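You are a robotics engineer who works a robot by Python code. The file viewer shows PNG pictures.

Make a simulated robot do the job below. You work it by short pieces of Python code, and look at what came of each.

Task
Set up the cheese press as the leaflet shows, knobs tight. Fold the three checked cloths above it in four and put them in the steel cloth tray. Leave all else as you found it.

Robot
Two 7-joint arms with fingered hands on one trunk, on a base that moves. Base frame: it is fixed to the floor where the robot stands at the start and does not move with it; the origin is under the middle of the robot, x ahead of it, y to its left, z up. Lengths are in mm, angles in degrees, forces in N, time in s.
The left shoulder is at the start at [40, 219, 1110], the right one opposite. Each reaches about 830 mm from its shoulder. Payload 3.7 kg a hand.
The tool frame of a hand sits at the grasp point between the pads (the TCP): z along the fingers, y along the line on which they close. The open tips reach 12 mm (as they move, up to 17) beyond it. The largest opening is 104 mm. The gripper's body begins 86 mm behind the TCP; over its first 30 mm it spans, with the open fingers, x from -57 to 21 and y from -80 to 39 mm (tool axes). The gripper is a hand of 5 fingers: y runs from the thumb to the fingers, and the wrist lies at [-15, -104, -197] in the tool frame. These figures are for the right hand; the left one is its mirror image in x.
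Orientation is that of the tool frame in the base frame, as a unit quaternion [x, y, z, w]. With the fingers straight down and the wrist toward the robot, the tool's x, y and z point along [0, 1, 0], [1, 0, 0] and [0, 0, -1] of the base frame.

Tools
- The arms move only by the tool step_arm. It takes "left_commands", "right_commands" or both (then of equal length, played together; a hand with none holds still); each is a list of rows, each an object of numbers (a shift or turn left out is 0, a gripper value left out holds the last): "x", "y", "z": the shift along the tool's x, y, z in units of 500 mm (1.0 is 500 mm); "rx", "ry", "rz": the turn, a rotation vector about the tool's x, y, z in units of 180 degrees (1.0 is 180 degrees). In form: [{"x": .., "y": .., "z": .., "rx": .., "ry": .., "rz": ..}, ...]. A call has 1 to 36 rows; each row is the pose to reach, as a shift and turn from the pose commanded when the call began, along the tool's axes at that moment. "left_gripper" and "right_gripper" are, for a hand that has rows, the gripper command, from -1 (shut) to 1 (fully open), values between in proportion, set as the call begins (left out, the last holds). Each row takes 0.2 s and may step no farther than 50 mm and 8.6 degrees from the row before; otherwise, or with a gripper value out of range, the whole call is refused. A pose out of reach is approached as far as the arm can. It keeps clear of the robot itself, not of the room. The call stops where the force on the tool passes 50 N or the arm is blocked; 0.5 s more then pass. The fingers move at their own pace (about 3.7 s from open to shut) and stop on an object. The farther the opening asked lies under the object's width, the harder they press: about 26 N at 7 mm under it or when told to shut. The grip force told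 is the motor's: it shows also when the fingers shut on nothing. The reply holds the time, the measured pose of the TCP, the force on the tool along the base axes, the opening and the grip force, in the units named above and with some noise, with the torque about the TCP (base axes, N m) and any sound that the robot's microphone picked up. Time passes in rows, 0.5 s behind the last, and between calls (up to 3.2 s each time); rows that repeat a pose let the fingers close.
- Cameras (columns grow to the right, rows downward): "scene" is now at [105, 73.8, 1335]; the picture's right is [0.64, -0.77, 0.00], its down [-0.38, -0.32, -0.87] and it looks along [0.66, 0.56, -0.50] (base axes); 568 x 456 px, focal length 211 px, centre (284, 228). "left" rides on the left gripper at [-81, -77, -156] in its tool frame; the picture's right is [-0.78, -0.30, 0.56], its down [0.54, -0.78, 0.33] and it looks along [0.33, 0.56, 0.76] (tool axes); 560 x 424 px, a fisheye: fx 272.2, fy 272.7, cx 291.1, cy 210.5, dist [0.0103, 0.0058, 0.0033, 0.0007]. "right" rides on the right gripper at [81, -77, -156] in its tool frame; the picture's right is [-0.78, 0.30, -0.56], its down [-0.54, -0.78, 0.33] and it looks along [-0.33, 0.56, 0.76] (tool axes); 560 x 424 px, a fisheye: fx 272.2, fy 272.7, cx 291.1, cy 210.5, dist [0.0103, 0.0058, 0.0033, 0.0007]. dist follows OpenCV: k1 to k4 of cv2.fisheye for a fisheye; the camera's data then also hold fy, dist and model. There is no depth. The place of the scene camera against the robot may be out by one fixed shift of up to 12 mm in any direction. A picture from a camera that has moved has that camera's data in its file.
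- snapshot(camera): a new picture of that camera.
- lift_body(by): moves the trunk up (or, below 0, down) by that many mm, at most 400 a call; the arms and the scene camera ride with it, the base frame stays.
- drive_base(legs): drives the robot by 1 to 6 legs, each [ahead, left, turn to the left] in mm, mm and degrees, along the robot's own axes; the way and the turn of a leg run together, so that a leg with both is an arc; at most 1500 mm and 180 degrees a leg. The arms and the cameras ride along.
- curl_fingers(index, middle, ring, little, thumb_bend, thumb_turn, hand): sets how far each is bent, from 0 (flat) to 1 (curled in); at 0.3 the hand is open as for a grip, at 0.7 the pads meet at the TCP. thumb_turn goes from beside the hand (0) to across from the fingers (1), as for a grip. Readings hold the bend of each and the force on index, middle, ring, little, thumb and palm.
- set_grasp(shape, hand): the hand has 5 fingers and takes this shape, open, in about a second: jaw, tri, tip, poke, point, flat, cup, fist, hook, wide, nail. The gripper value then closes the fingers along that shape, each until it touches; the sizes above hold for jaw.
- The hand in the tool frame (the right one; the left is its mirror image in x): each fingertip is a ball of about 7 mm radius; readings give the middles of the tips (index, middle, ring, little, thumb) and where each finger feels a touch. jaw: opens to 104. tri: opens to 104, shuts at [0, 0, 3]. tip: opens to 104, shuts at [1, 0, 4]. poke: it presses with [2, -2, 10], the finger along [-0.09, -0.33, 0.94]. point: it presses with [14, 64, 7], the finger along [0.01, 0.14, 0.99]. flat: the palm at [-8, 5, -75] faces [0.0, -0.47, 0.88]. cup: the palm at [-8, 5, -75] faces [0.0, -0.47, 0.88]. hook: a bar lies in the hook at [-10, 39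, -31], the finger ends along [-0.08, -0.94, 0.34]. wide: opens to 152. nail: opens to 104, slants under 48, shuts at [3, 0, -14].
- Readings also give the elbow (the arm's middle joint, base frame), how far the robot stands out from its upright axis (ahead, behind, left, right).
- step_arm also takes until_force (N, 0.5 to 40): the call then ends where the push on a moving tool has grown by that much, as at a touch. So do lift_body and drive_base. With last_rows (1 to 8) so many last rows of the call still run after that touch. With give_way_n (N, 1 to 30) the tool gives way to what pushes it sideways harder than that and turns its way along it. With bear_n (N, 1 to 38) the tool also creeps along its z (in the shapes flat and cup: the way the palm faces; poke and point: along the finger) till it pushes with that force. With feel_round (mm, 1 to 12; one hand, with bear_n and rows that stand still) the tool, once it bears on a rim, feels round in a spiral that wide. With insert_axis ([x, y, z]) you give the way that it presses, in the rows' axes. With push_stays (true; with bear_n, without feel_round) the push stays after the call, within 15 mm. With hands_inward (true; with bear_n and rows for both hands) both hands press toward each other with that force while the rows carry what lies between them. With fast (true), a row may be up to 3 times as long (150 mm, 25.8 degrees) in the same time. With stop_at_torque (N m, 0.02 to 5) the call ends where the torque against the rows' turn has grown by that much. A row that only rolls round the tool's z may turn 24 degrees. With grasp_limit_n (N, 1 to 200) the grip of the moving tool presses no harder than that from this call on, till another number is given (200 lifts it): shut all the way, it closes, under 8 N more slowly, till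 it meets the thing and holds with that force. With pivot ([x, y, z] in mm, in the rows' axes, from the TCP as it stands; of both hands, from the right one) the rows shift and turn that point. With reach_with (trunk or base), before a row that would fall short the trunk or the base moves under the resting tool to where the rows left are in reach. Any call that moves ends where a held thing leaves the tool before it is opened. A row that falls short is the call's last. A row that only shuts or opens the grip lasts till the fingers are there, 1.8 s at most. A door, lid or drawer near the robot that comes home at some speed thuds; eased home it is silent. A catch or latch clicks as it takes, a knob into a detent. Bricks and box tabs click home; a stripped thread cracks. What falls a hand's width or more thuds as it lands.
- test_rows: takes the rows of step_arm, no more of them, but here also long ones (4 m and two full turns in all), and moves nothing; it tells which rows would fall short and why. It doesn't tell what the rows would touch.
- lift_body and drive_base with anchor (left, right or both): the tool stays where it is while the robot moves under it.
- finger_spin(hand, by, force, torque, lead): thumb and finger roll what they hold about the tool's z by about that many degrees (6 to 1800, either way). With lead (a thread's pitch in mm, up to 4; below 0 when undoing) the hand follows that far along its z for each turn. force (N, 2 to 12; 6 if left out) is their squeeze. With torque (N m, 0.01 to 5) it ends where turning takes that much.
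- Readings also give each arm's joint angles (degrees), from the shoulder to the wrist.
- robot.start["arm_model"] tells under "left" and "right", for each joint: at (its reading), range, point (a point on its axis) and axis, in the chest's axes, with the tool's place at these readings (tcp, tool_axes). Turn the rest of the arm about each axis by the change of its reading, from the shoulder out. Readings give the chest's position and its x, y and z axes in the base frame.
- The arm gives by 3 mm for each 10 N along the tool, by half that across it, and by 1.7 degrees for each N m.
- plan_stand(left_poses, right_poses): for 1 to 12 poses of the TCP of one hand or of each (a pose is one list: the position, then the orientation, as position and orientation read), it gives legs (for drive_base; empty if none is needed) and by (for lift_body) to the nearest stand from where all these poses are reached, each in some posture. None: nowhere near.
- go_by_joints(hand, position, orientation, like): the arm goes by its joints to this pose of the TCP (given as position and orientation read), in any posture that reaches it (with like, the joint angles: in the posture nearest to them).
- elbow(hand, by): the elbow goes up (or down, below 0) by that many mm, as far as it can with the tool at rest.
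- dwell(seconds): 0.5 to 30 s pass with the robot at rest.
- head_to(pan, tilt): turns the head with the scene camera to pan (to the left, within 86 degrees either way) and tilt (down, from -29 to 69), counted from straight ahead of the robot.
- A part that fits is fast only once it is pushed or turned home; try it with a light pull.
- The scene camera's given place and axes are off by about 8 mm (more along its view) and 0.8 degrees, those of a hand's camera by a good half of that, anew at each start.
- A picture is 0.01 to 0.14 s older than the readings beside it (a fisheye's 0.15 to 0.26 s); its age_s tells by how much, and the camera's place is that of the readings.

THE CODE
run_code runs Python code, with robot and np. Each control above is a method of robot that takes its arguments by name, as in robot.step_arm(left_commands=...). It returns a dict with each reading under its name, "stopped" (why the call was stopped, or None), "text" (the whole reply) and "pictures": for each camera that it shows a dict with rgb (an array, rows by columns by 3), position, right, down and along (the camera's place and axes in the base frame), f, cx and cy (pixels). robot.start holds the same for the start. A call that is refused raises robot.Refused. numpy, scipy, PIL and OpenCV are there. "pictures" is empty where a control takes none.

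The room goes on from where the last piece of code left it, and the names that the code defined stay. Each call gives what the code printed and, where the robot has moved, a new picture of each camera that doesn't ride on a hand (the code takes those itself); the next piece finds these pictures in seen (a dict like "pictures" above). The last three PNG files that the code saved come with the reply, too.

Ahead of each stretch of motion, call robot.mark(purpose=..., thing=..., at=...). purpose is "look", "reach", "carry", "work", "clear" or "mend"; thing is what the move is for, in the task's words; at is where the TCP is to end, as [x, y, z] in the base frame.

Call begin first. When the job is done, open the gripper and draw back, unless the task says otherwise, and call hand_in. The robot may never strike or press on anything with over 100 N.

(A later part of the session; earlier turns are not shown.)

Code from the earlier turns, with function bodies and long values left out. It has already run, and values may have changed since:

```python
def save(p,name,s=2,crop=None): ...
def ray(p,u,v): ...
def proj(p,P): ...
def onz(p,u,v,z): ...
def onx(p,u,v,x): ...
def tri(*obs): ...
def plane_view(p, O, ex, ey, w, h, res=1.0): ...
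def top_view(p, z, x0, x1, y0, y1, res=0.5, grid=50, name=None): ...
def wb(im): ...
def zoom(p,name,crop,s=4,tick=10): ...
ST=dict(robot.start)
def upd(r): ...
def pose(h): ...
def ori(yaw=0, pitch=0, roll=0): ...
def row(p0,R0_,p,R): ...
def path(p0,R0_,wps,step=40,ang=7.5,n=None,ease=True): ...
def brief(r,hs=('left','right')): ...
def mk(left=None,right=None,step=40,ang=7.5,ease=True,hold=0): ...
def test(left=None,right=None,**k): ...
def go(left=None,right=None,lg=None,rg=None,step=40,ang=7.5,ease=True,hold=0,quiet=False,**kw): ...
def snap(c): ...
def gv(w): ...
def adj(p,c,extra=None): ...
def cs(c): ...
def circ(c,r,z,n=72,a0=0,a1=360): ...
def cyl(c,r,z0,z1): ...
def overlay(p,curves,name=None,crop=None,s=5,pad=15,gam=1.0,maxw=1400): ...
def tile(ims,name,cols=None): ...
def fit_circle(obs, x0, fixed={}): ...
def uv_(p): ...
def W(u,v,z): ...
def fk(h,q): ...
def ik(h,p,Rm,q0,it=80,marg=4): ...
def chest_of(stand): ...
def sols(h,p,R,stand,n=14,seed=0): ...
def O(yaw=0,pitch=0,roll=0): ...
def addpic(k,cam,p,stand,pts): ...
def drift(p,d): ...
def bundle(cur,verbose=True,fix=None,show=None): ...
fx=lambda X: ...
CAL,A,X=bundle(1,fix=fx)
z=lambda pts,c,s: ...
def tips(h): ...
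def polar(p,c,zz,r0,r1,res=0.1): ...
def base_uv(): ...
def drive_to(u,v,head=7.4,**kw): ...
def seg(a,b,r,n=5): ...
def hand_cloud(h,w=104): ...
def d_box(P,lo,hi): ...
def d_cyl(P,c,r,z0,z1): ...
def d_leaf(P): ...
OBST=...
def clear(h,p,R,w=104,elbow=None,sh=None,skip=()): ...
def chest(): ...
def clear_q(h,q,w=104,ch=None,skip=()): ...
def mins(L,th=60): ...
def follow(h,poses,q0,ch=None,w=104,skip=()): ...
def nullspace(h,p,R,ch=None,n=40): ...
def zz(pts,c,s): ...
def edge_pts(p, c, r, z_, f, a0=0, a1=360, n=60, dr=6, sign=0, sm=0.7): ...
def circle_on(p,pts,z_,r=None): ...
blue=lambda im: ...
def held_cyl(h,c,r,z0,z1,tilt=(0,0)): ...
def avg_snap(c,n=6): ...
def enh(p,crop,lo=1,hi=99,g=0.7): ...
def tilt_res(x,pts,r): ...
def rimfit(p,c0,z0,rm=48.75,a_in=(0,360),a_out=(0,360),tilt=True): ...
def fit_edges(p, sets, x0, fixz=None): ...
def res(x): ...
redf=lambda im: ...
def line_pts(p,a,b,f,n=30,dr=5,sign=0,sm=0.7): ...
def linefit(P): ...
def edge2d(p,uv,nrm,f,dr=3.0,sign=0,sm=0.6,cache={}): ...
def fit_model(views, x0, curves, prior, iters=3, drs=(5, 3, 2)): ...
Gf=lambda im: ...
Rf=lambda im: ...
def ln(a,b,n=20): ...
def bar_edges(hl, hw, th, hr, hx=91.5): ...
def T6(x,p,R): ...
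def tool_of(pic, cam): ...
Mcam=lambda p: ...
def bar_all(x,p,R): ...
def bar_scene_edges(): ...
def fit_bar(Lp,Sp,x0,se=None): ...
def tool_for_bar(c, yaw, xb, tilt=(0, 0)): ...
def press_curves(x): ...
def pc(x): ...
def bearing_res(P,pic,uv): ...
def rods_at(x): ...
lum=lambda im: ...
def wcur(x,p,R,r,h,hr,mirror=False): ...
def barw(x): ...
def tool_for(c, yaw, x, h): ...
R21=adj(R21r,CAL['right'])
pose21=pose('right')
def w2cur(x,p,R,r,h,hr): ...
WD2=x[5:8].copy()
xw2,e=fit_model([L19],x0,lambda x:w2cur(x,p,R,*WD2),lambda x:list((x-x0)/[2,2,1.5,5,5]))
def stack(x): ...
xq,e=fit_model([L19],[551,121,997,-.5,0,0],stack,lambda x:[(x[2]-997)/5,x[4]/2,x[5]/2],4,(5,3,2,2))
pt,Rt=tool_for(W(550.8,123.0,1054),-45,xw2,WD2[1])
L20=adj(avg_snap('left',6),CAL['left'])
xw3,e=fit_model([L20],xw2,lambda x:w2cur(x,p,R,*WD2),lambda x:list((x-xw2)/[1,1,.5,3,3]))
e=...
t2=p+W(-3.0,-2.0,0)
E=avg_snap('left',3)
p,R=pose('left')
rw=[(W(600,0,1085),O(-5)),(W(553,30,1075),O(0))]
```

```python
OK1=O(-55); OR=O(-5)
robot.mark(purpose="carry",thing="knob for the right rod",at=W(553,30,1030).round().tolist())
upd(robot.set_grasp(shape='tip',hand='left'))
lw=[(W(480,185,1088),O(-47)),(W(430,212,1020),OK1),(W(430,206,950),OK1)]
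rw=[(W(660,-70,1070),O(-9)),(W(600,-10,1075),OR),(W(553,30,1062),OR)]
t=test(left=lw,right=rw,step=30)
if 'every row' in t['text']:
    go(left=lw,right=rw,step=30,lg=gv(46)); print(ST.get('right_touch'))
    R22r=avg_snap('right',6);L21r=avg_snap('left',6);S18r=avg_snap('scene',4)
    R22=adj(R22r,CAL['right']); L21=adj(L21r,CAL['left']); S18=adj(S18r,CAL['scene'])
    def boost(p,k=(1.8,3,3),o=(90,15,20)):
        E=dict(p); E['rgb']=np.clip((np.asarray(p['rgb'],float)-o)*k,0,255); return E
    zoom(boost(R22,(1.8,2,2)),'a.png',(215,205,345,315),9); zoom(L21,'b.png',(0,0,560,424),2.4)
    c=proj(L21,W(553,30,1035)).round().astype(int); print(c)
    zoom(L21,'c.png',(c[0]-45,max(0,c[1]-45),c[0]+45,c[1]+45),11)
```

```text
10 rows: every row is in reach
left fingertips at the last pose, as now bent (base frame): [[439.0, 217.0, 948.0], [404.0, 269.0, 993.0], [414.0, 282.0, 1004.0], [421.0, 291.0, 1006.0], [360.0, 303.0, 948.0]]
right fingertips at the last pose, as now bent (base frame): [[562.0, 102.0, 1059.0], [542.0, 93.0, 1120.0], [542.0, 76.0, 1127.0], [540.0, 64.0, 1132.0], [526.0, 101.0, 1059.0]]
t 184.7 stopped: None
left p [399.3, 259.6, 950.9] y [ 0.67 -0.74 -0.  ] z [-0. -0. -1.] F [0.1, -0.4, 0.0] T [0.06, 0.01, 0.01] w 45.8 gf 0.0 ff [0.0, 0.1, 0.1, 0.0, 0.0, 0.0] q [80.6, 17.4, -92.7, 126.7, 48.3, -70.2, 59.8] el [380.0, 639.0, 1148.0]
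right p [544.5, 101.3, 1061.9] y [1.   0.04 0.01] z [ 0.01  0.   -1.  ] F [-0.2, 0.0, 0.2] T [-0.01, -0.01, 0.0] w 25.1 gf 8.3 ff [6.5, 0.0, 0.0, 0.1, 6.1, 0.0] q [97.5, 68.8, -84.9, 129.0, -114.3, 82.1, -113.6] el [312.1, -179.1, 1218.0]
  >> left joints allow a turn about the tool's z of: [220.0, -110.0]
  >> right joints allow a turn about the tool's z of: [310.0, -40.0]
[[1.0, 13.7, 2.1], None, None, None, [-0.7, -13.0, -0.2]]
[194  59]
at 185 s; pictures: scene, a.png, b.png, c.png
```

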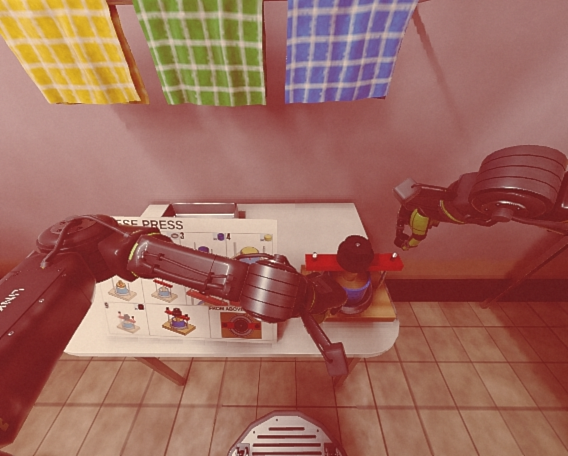

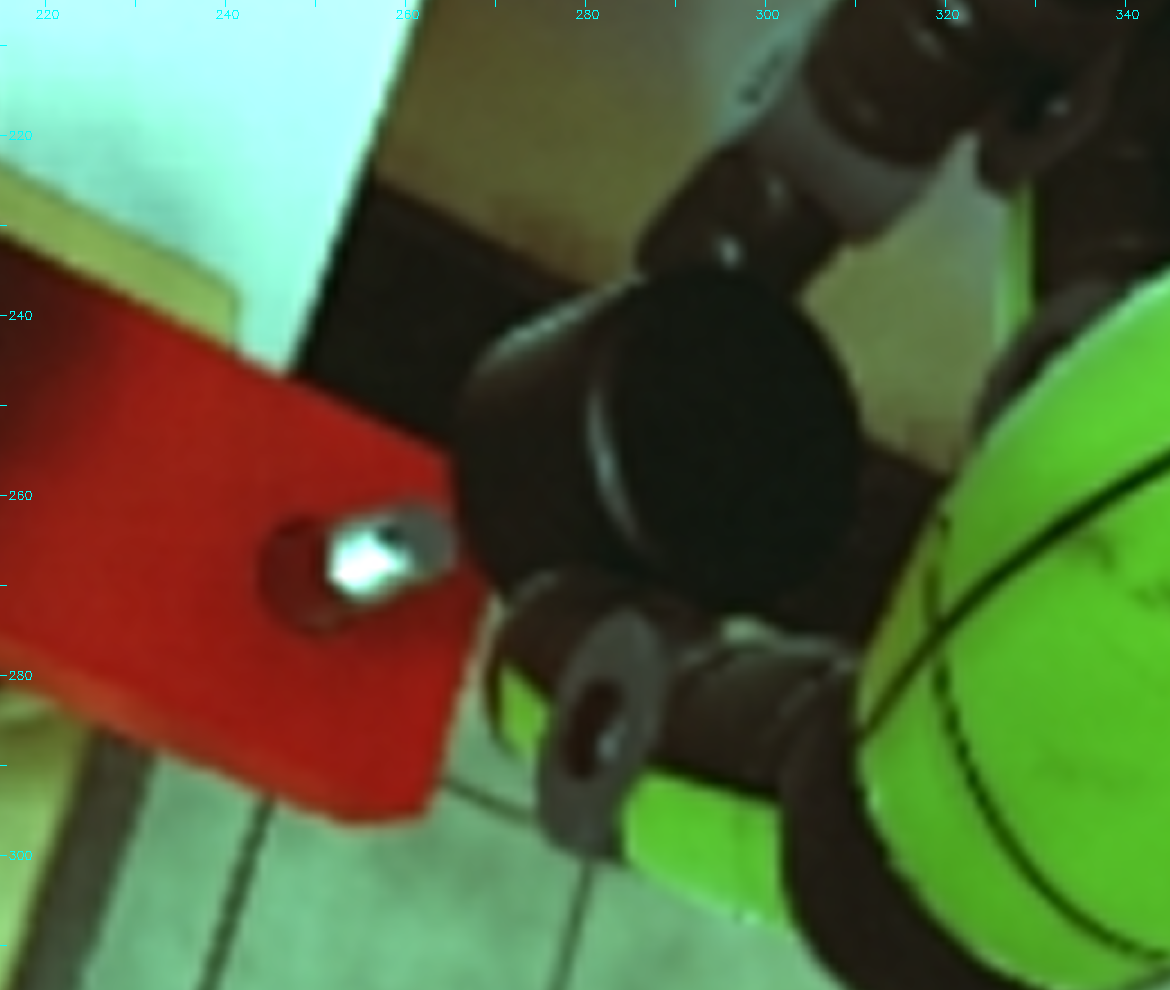

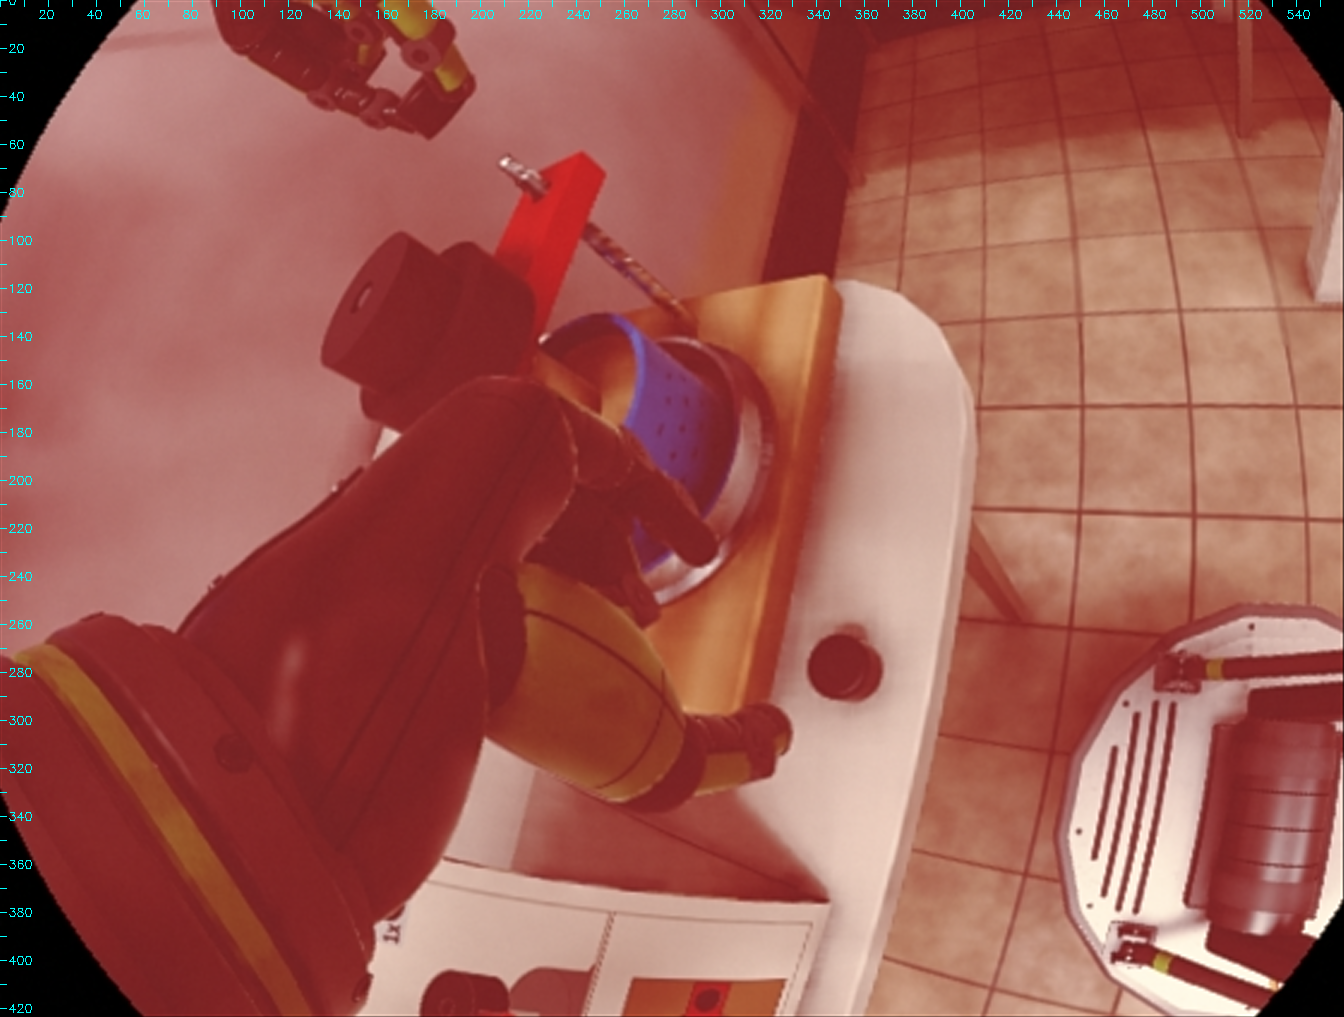

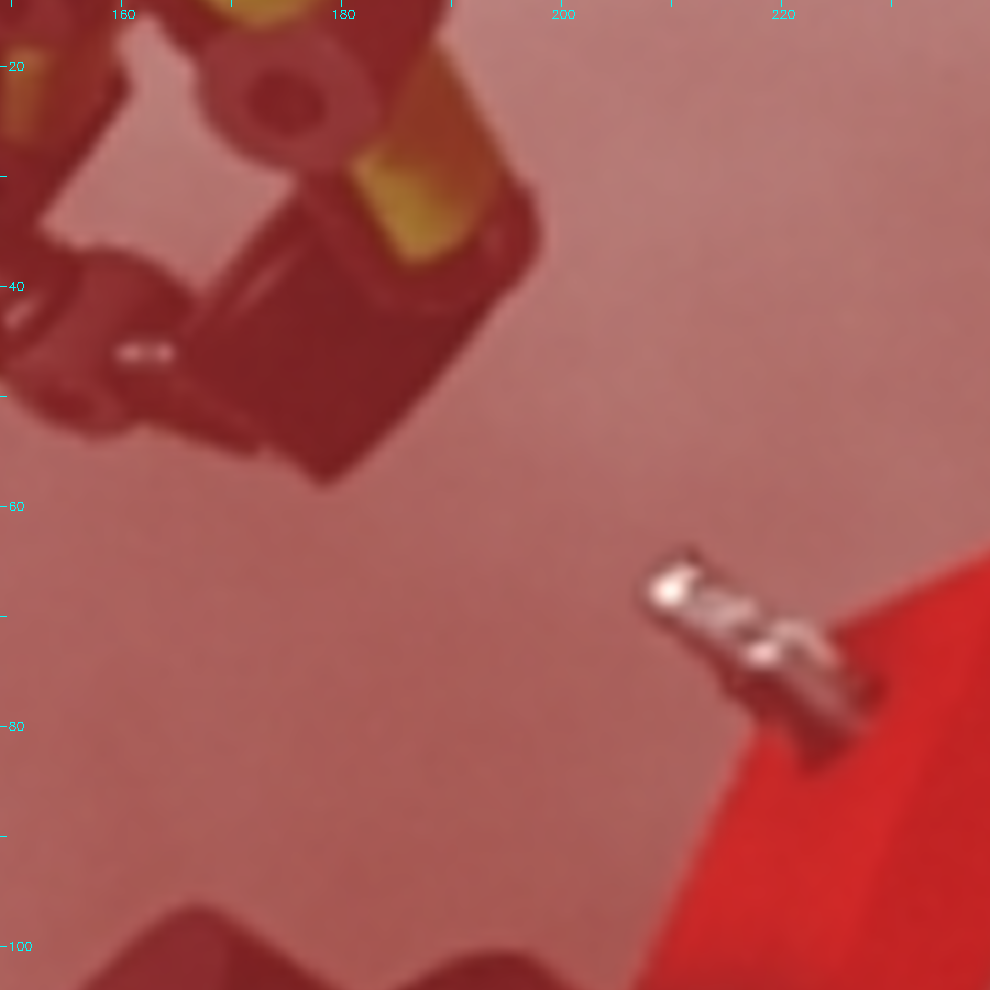

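```python
def sil(pic,T,r,z0,z1,side,n=8):
    c=T(np.array([0,0,(z0+z1)/2])); ax=T(np.array([0,0,1.]))-T(np.zeros(3)); v=c-pic['position']; e=np.cross(ax,v); e/=np.linalg.norm(e); w=np.cross(e,ax); k=r/np.linalg.norm(v-ax*(v@ax))
    e=side*e*np.sqrt(1-k*k)-k*w*np.sign(w@v)
    return ln(T(np.array([0,0,z0]))+r*e,T(np.array([0,0,z1]))+r*e,n)
def kcur_top(pic,vi,T,r,h,m=lambda P:P):
    return [(vi,T(m(circ((0,0),r,h-.3,14,-75,5))),Rf),(vi,sil(pic,T,r,4,h-2,-1 if m(np.array([[1,0,0]]))[0,0]>0 else 1,6),Rf),(vi,T(m(circ((0,0),r-.3,0.6,12,115,190))),Rf)]
x,e=fit_model([R21],[1,-3,-8,0,0,13.2,18],lambda x:kcur_top(R21,0,T6([*x[:5],0],*pose21),x[5],x[6]),lambda x:[(x[2]+8)/.3,x[3]/.2,x[4]/.2]); print(x.round(2),e); KD=x[5:7].copy(); xk0=x[:5].copy()
a=overlay(boost(R21),[c for _,c,_ in kcur_top(R21,0,T6([*xk0,0],*pose21),*KD)],None,(255,225,325,290),8)
tip,er=tri((R22,261.4,265.6),(L21,209.7,66.1)); print('tip',uv_(tip),er)
def shifted(pic,P,uv):
    o,d=ray(pic,*uv); d=d/np.linalg.norm(d); q=dict(pic); q['position']=pic['position']+((P-o)-d*((P-o)@d)); return q
o,d=ray(R22,261.4,265.6); tip=o+d*((tip-o)@d)/(d@d); L21s=shifted(L21,tip,(209.7,66.1))
p,R=pose('right')
def kc(x):
    T=T6([*x[:5],0],p,R); return kcur_top(R22,0,T,*KD)+[(1,T(circ((0,0),KD[0],KD[1],14,-75,40)),Rf),(1,sil(L21s,T,KD[0],KD[1]-4,KD[1]-1,-1,4),Rf)]
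xk,e=fit_model([R22,L21s],xk0,kc,lambda x:list((x-xk0)/[3,3,4,3,5]),4,(4,3,2,2)); print(xk.round(2),e)
T=T6([*xk,0],p,R); print('knob bottom',uv_(T(np.array([0,0,KD[1]]))),'tip',uv_(tip))
allk=[T(circ((0,0),KD[0],z_,36)) for z_ in(0,KD[1])]+[tip[None]]
tile([overlay(boost(R22),allk,None,(250,225,320,290),8),overlay(L21s,allk+[kc(xk)[-1][1]],None,(155,20,225,85),8),a],'a.png')
```

```text
[ 1.630e+00 -4.150e+00 -8.000e+00 -0.000e+00  1.000e-02  1.356e+01
  2.045e+01] [0.16, 0.17, 0.08]
tip [ 550.    29.4 1015.6] [2.2, 2.2]
[ 1.66 -2.6  -7.87  1.18  1.69] [0.14, 0.56, 0.14, 0.09, 0.16]
knob bottom [ 550.3   32.9 1049.3] tip [ 551.3   31.1 1015.3]
at 185 s; pictures: a.png
```

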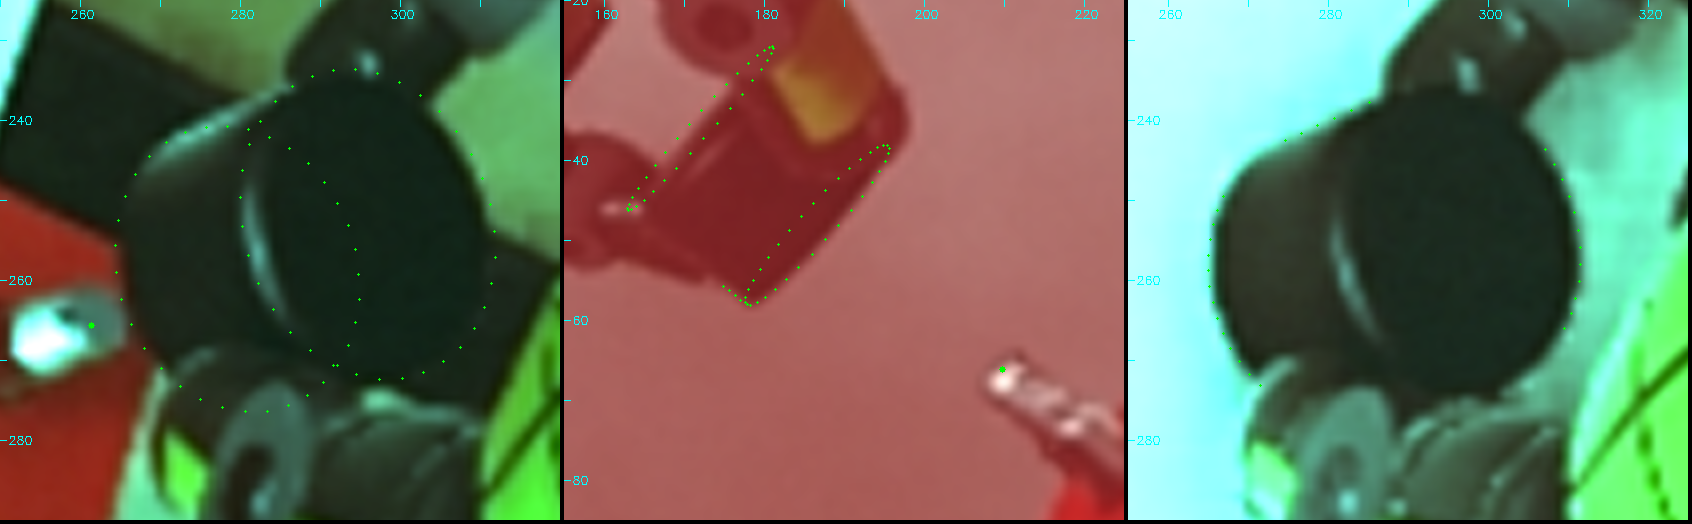

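```python
kb=T(np.array([0,0,KD[1]])); dlt=tip-kb
go(right=[(p+dlt+[0,0,4.5],OR)],step=12)
R23=adj(avg_snap('right',6),CAL['right']); L22=adj(avg_snap('left',6),CAL['left']); L22['position']=L22['position']+L21s['position']-L21['position']
p,R=pose('right')
def kc(x):
    T=T6([*x[:5],0],p,R); return kcur_top(R23,0,T,*KD)+[(1,T(circ((0,0),KD[0],KD[1],8,-75,-40)),Rf),(1,T(circ((0,0),KD[0],KD[1],8,0,35)),Rf),(1,sil(L22,T,KD[0],KD[1]-4,KD[1]-1,-1,4),Rf)]
T=T6([*xk,0],p,R); print('knob bottom',uv_(T(np.array([0,0,KD[1]]))),'tip',uv_(tip))
allk=[T(circ((0,0),KD[0],z_,36)) for z_ in(0,KD[1])]+[tip[None]]
tile([overlay(boost(R23),allk,None,(250,225,320,290),10),overlay(L22,allk+[T(np.array([[0,0,KD[1]]]))],None,(175,30,245,95),10)],'a.png')
```

```text
t 186.0 stopped: None
right p [545.8, 99.3, 1032.9] y [ 1.    0.05 -0.01] z [-0.01  0.   -1.  ] F [0.0, -0.2, 0.0] T [0.01, 0.0, 0.01] w 25.1 gf 8.1 ff [6.7, 0.0, 0.0, 0.0, 6.0, 0.0] q [93.6, 69.5, -86.8, 129.2, -118.2, 78.7, -113.3] el [309.9, -181.3, 1208.0]
  >> right joints allow a turn about the tool's z of: [310.0, -40.0]
knob bottom [ 551.1   30.7 1020.4] tip [ 551.3   31.1 1015.3]
at 186 s; pictures: scene, a.png
```

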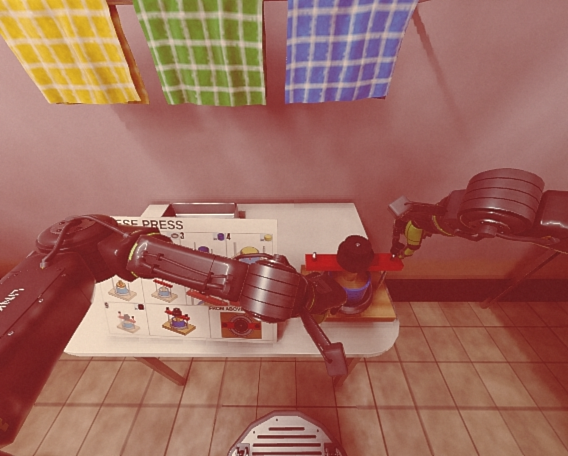

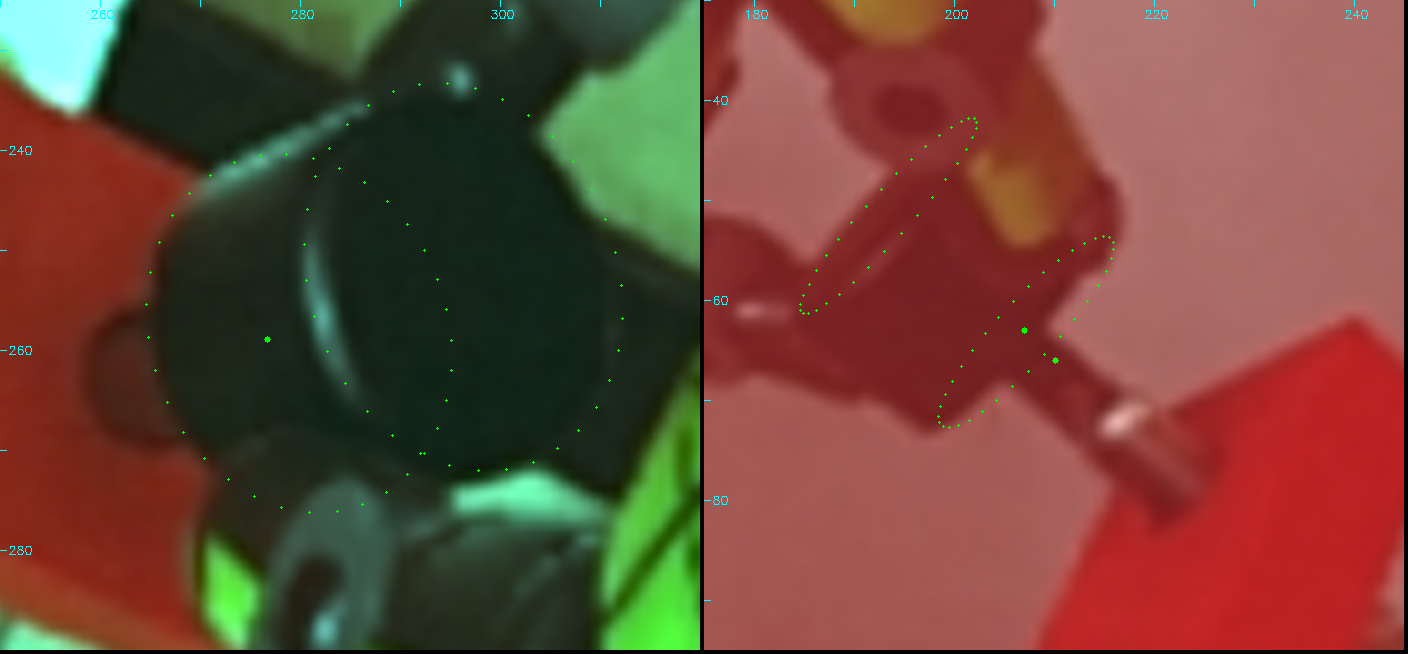

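```python
p,R=pose('right'); robot.mark(purpose="work",thing="knob on the right rod",at=[round(p[0]),round(p[1]),1018])
t2=p+W(0.2,0.4,0)
r=go(right=[(t2+[0,0,-15],OR)],step=1.5,until_force=2,ease=False); print(ST.get('right_touch'))
R23=adj(avg_snap('right',4),CAL['right']); L22=avg_snap('left',4)
tile([zoom(boost(R23),None,(250,225,320,290),10),zoom(L22,None,(175,30,245,95),10)],'a.png')
```

```text
t 187.4 stopped: stopped in row 5 (right hand): the force on the tool changed by as much as was asked; the commanded pose now lies on the row's line, as far along as the tool got
right p [546.1, 99.3, 1029.8] y [ 1.    0.05 -0.01] z [-0.01 -0.   -1.  ] F [0.5, 0.1, 1.8] T [-0.02, 0.02, -0.01] w 25.0 gf 7.4 ff [6.6, 0.0, 0.0, 0.1, 5.6, 0.1] q [93.2, 69.4, -87.0, 129.2, -118.9, 78.5, -113.0] el [310.1, -181.0, 1207.0]
  >> right joints allow a turn about the tool's z of: [310.0, -40.0]
  >> stopped in row 5 (right hand): the force on the tool changed by as much as was asked; the commanded pose now lies on the row's line, as far along as the tool got
[[1.0, 13.8, 2.5], None, None, None, [0.7, -12.9, -0.3]]
at 187 s; pictures: scene, a.png
```

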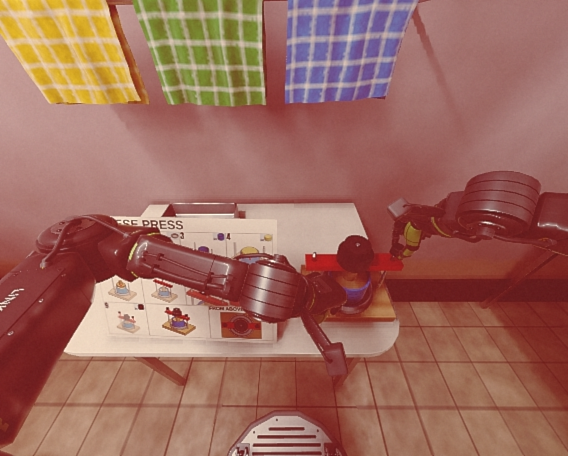

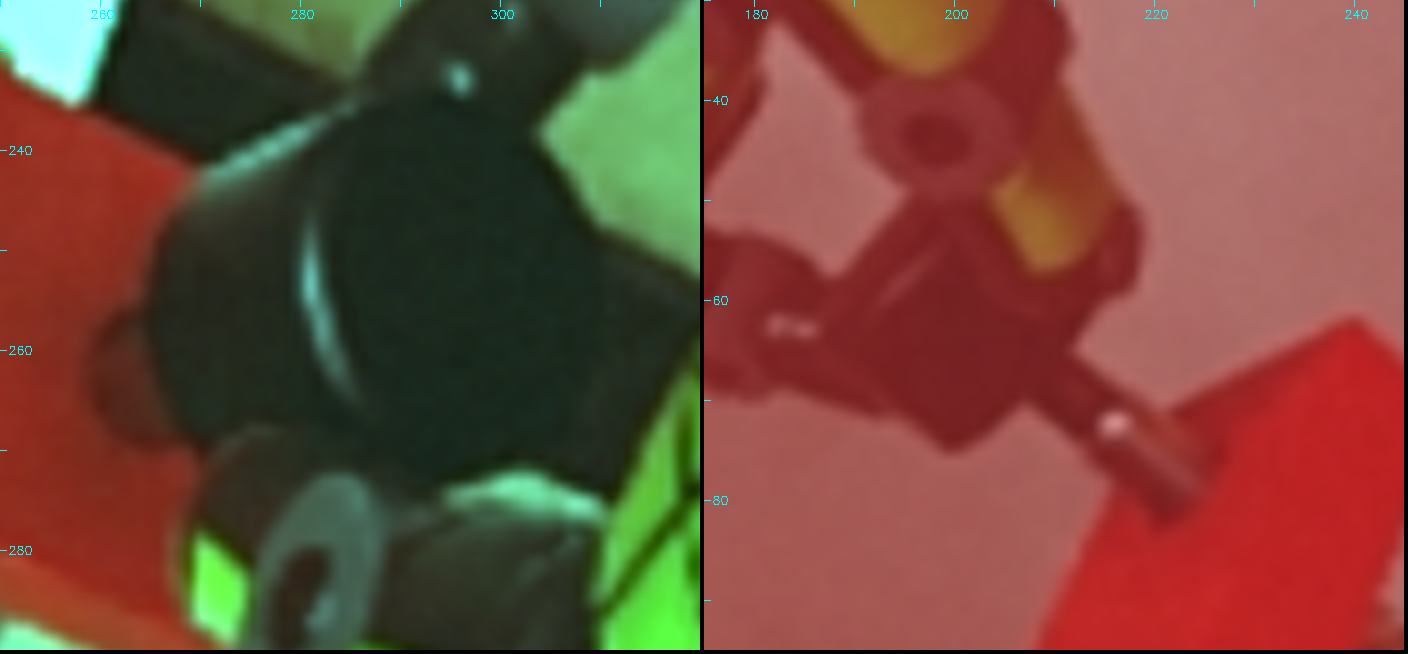

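```python
p,R=pose('right')
r=go(right=[(p,OR)],hold=3,rg=gv(12),grasp_limit_n=16,quiet=True)
r=upd(robot.step_arm(right_commands=[{}]*4,bear_n=6,feel_round=3)); brief(r,('right',)); print(ST.get('right_touch'),pose('right')[0]-p)
R23=adj(avg_snap('right',4),CAL['right']); L22=avg_snap('left',4)
tile([zoom(boost(R23),None,(250,225,320,290),10),zoom(L22,None,(175,30,245,95),10)],'a.png')
```

```text
t 206.0 stopped: None
right p [548.5, 99.4, 1021.3] y [1.   0.04 0.  ] z [ 0.   -0.01 -1.  ] F [-2.9, 1.5, 2.7] T [-0.01, -0.07, 0.02] w 22.9 gf 15.7 ff [13.2, 0.0, 0.0, 0.0, 15.4, 0.0] q [90.2, 69.2, -85.7, 129.1, -121.4, 78.2, -112.6] el [312.0, -180.0, 1201.0]
  >> right joints allow a turn about the tool's z of: [310.0, -40.0]
  >> the right tool went since the first touch: [2.2, 0.3, -0.4]
[[0.4, 11.4, 3.6], None, None, None, [1.0, -15.5, 0.5]] [ 2.4  0.1 -8.5]
at 206 s; pictures: scene, a.png
```

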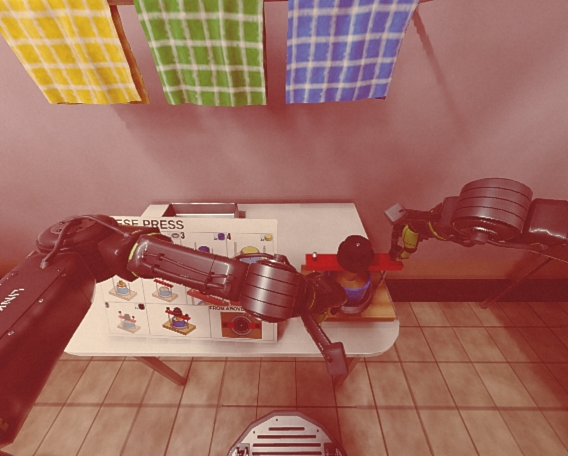

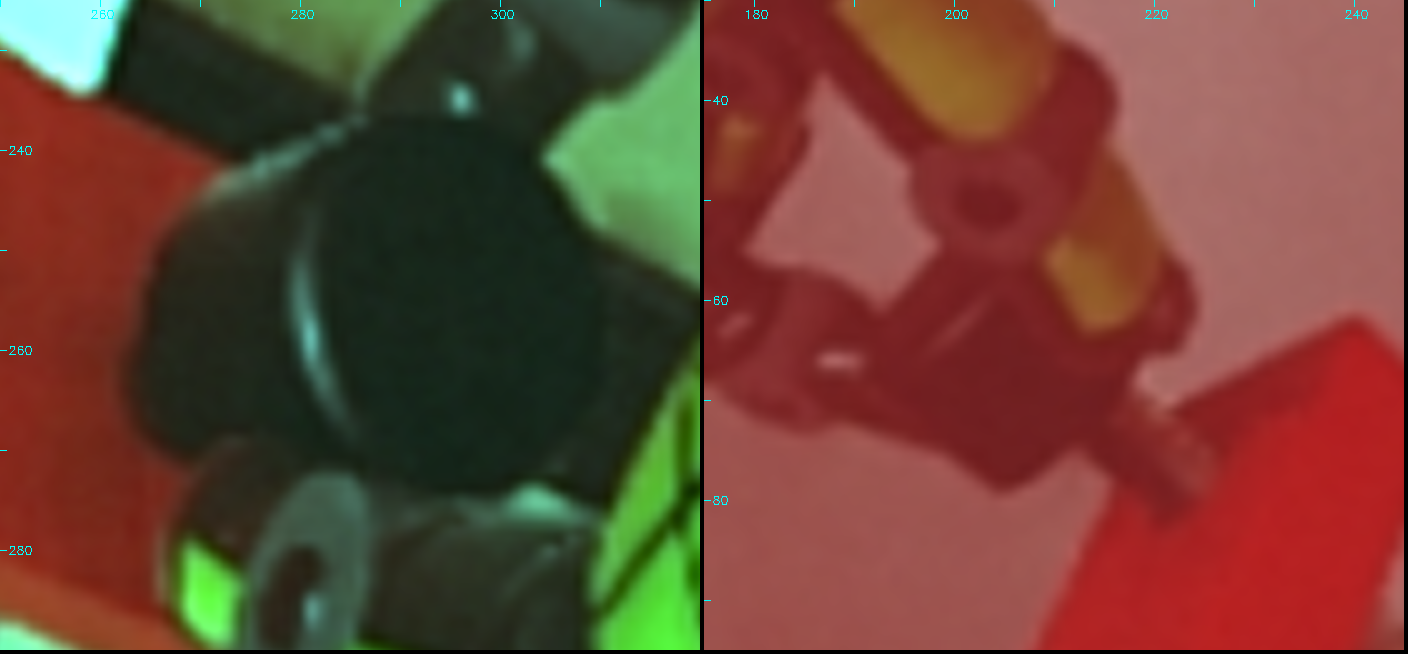

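```python
p,R=pose('right')
go(right=[(p+[-2.2,0.3,0.3],OR)])
p,R=pose('right')
r=upd(robot.finger_spin(hand='right',by=720,force=8,torque=0.12,lead=1.25)); brief(r,('right',)); print(pose('right')[0]-p,ST['right_fingertips'])
R23=adj(avg_snap('right',4),CAL['right']); L22=avg_snap('left',4)
tile([zoom(boost(R23),None,(250,225,320,290),10),zoom(L22,None,(175,30,245,95),10)],'a.png')
```

```text
t 206.5 stopped: None
right p [548.2, 99.3, 1021.3] y [1.   0.04 0.  ] z [ 0.  0. -1.] F [-0.7, 2.3, 2.1] T [-0.03, 0.01, 0.01] w 22.7 gf 15.7 ff [14.0, 0.0, 0.0, 0.1, 15.0, 0.0] q [90.1, 69.8, -85.5, 129.4, -121.1, 77.6, -112.6] el [309.2, -182.1, 1201.1]
  >> right joints allow a turn about the tool's z of: [310.0, -40.0]
t 242.5 stopped: None
right p [547.3, 99.0, 1018.0] y [1.   0.04 0.  ] z [ 0.  0. -1.] F [0.1, 0.1, 0.3] T [-0.02, 0.03, 0.0] w 30.2 gf 0.1 ff [0.0, 0.1, 0.0, 0.1, 0.0, 0.0] q [89.7, 69.7, -85.7, 129.5, -121.6, 77.6, -112.3] el [308.8, -182.1, 1200.1]
  >> fingers rolled: 722.0
  >> strokes: 18
[-0.9 -0.3 -3.3] [[6.5, 19.5, 4.0], [-7.5, -2.9, -51.2], [-24.6, -6.0, -59.5], [-36.6, -6.7, -64.6], [-5.8, -22.5, 3.2]]
at 243 s; pictures: scene, a.png
```

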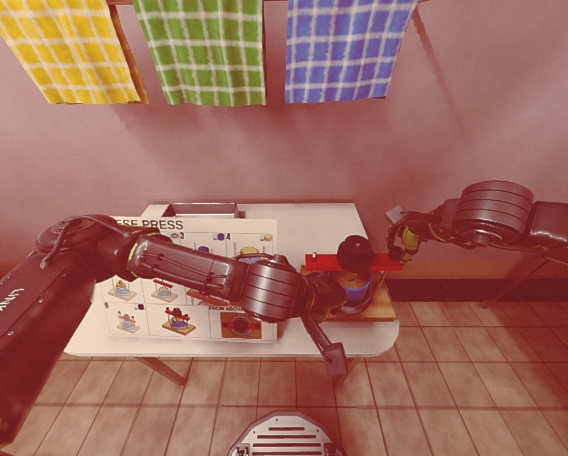

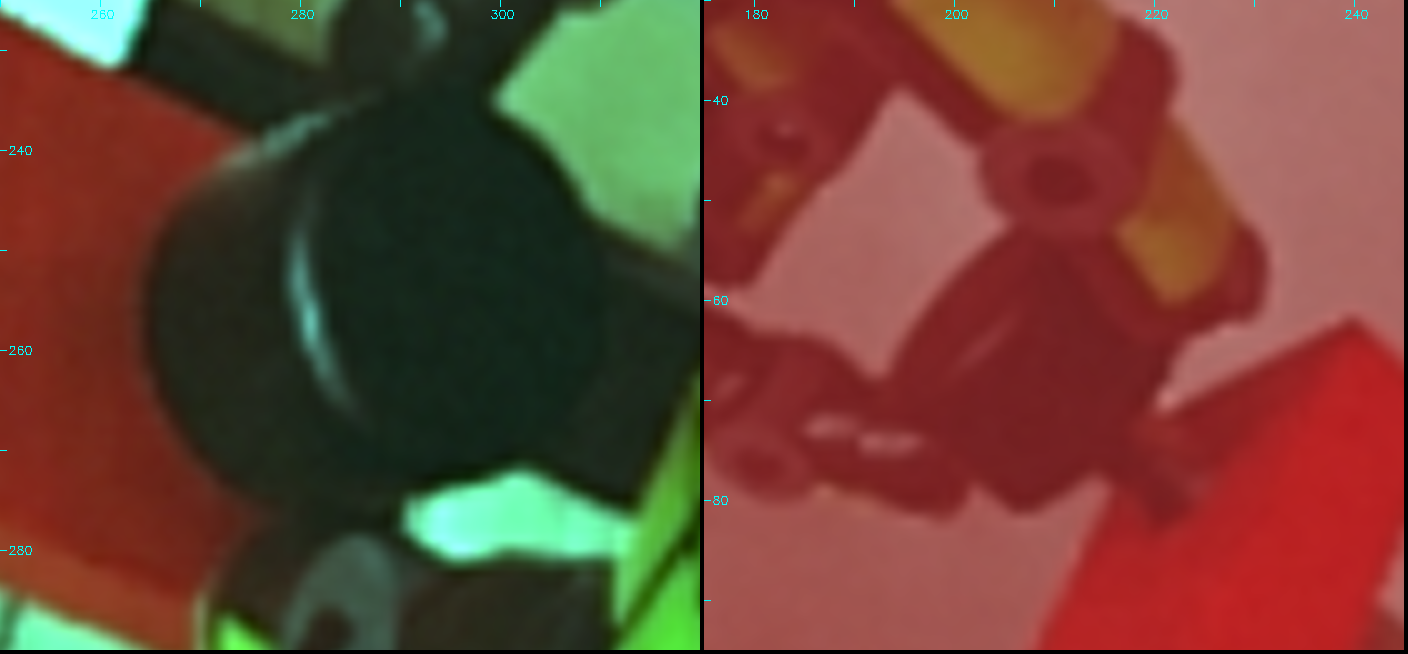

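```python
import inspect
print(pose('right'), pose('left'))
pR=cs('right'); pL=cs('left'); pS=cs('scene')
from PIL import Image
Image.fromarray(pR['rgb']).resize((1120,848),Image.LANCZOS).save('r.png')
Image.fromarray(pL['rgb']).resize((1120,848),Image.LANCZOS).save('l.png')
Image.fromarray(pS['rgb']).resize((1136,912),Image.LANCZOS).save('s.png')
```

```text
(array([ 547.3,   99. , 1018. ]), Rotation.from_matrix(array([[-0.04241651,  0.99909914,  0.0013238 ],
                            [ 0.99909114,  0.04241051,  0.00427135],
                            [ 0.00421136,  0.00150377, -0.99999   ]]))) (array([399.3, 260.1, 951.1]), Rotation.from_matrix(array([[ 7.37818267e-01,  6.74992723e-01, -3.00498263e-03],
                            [ 6.74984720e-01, -7.37824269e-01, -3.31308338e-03],
                            [-4.45345628e-03,  4.16136076e-04, -9.99989997e-01]])))
at 243 s; pictures: r.png, l.png, s.png
```

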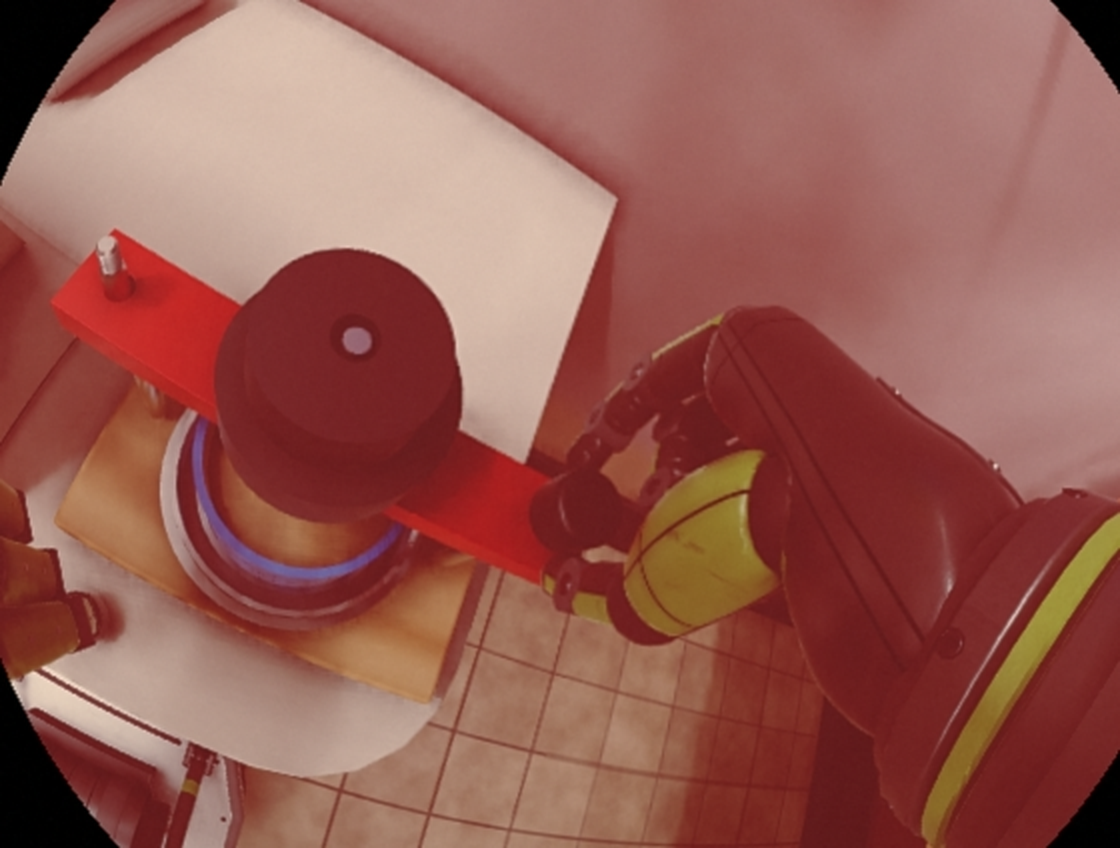

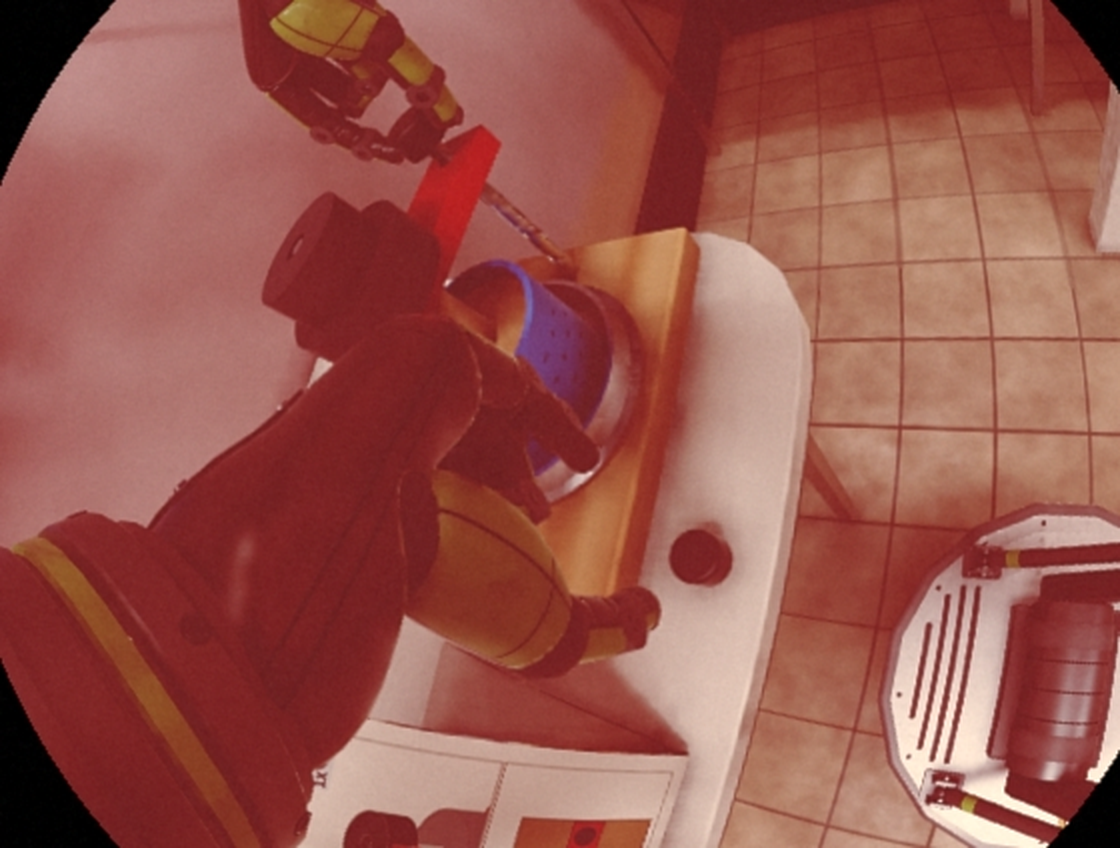

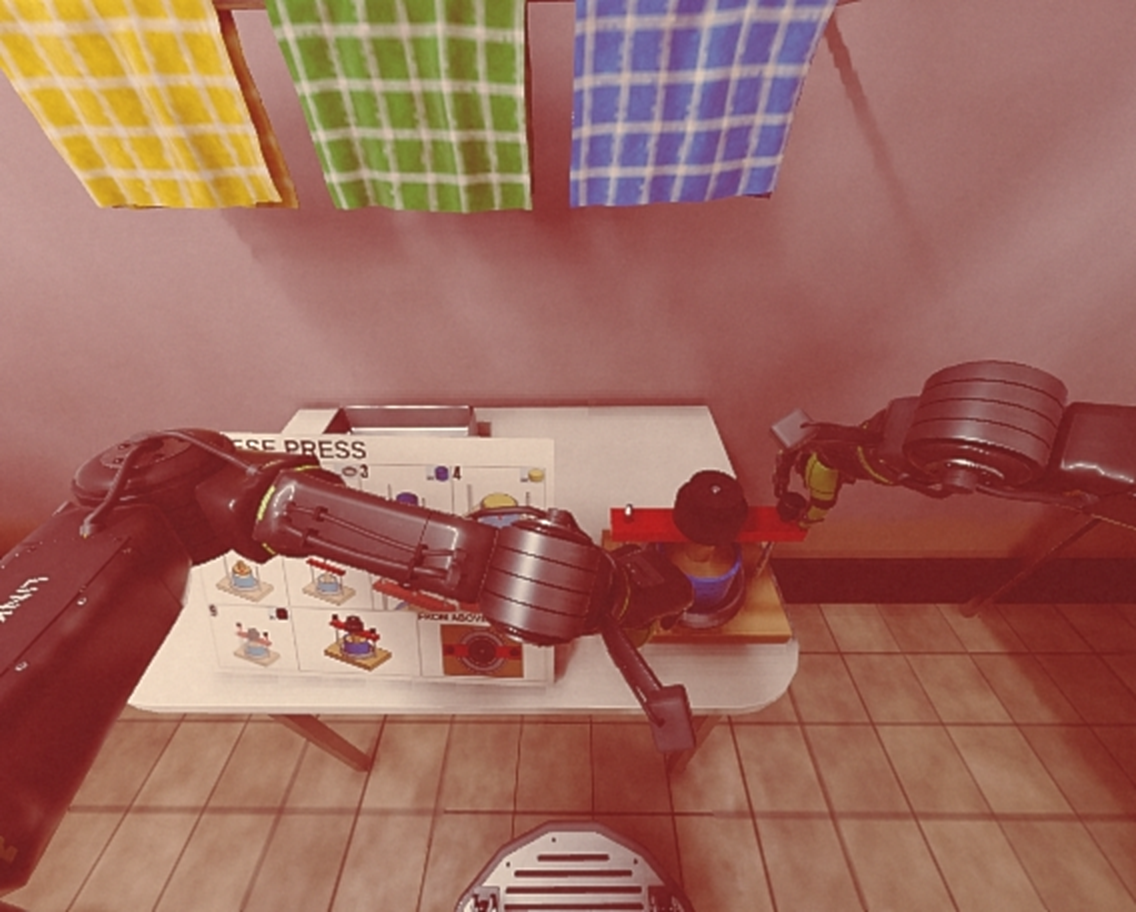

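```python
pL0=adj(avg_snap('left',4),CAL['left'])
robot.mark(purpose='work',thing='right knob',at=[547.3,99.0,1015])
r=upd(robot.finger_spin(hand='right',by=720,force=8,torque=0.25,lead=1.25))
print(r['text'])
pL1=adj(avg_snap('left',4),CAL['left'])
a=zoom(pL0,None,(180,40,270,120),8); b=zoom(pL1,None,(180,40,270,120),8)
Image.fromarray(np.hstack([a,b])).save('k.png')
```

```text
clock: 268.1
left_position: [399.3, 260.2, 951.1]
left_orientation: [0.932, 0.362, -0.002, 0.001]
left_contact_force: [0.5, -0.4, 0.1]
left_mean force: [0.43, -0.4, 0.08]
left_torque: [0.07, 0.06, -0.02]
left_grip_width: 45.8
left_gripper_force: 0.1
left_shape: tip
left_bend: [0.52, 0.93, 0.95, 0.96, 0.53, 1.0]
left_finger forces: [0.1, 0.0, 0.0, 0.1, 0.1, 0.1]
left_fingertips: [[0.3, 30.1, 3.3], [8.6, -4.4, -46.7], [24.9, -7.1, -56.3], [37.1, -8.4, -62.4], [-0.6, -31.1, 2.8]]
left_joint angles: [80.6, 17.4, -92.7, 126.8, 48.2, -70.3, 59.8]
left_elbow: [379.9, 639.2, 1147.9]
right_position: [548.3, 99.2, 1016.4]
right_orientation: [0.978, 0.211, 0.004, -0.003]
right_contact_force: [-0.5, 0.2, 0.5]
right_mean force: [0.01, 0.06, 0.63]
right_torque: [0.0, -0.01, 0.02]
right_grip_width: 29.5
right_gripper_force: 0.1
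right_shape: tip
right_bend: [0.59, 0.96, 0.98, 0.99, 0.58, 1.0]
right_finger forces: [0.0, 0.0, 0.0, 0.0, 0.2, 0.1]
right_fingertips: [[0.4, 19.9, 4.5], [-8.2, -2.8, -52.0], [-24.7, -6.8, -60.6], [-36.8, -8.3, -65.2], [-1.9, -23.3, 2.9]]
right_joint angles: [97.8, 46.1, -96.2, 116.2, -109.7, 115.6, -42.1]
right_elbow: [401.9, -92.9, 1229.0]
trunk travel left (down, up): [-436.0, 36.0]
robot x, y, heading: [76.9, 301.1, 7.5]
stands out: [480.0, 320.0, 360.0, 500.0]
chest position: [79.2, 301.5, 1198.8]
chest axes: [[0.9917, 0.1285, -0.0023], [-0.1285, 0.9917, 0.001], [0.0024, -0.0007, 1.0]]
head pan, tilt: [0.1, 42.0]
fingers rolled: 190.0
strokes: 6
stopped: the twist at the wrist rose to the torque asked for
at 268 s; pictures: scene, k.png
```

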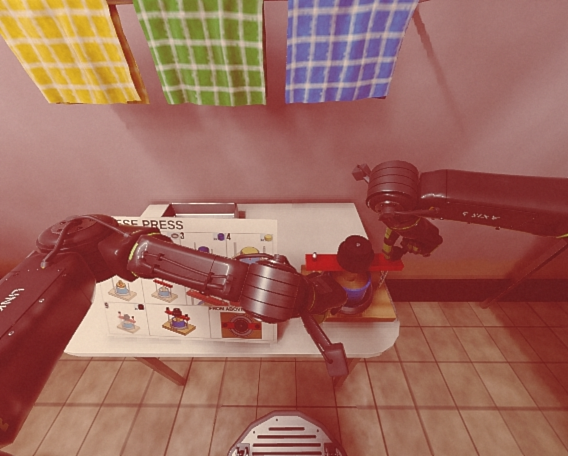

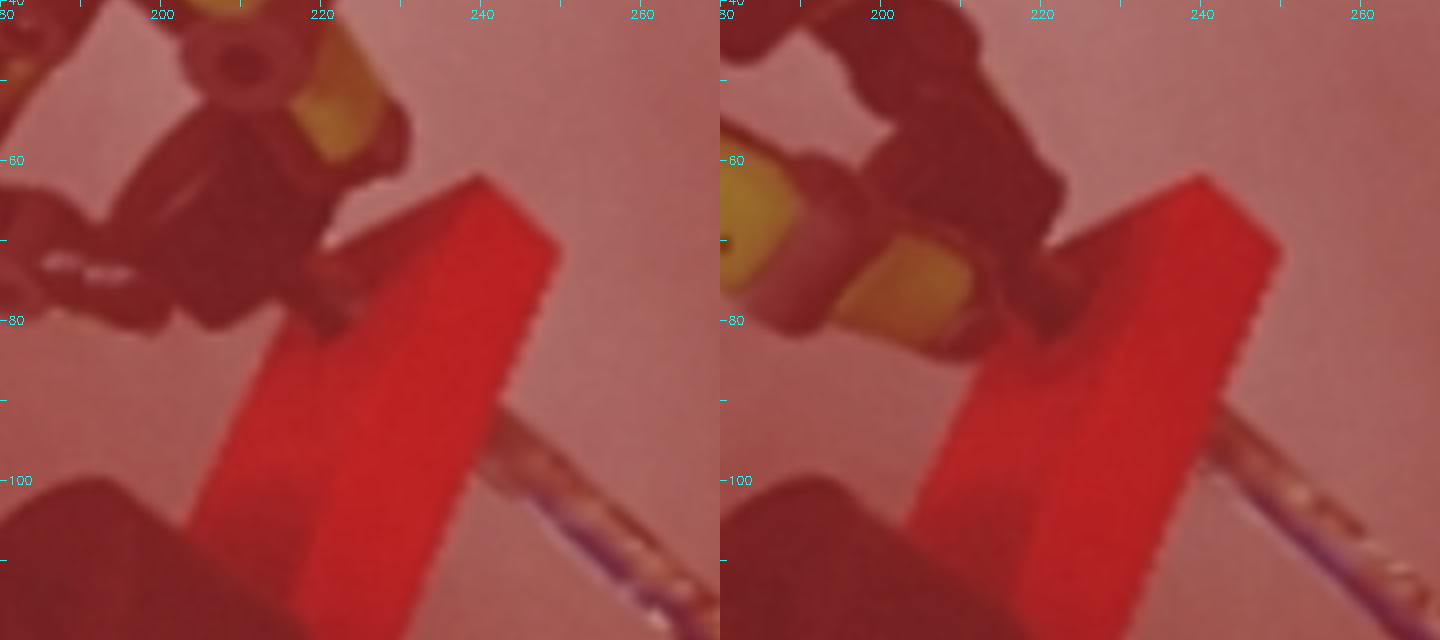

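```python
pR=cs('right'); pL=adj(avg_snap('left',4),CAL['left'])
Image.fromarray(pR['rgb']).resize((1120,848),Image.LANCZOS).save('r.png')
o=zoom(dict(pL,rgb=(255*(np.asarray(pL['rgb'])/255.)**0.7).astype(np.uint8)),'l.png',(100,0,300,170),6)
print(OBST['stack'] if isinstance(OBST,dict) and np.size(OBST['stack'])<40 else type(OBST))
```

```text
<function <lambda> at 0x7fe8af7327a0>
at 268 s; pictures: r.png, l.png
```

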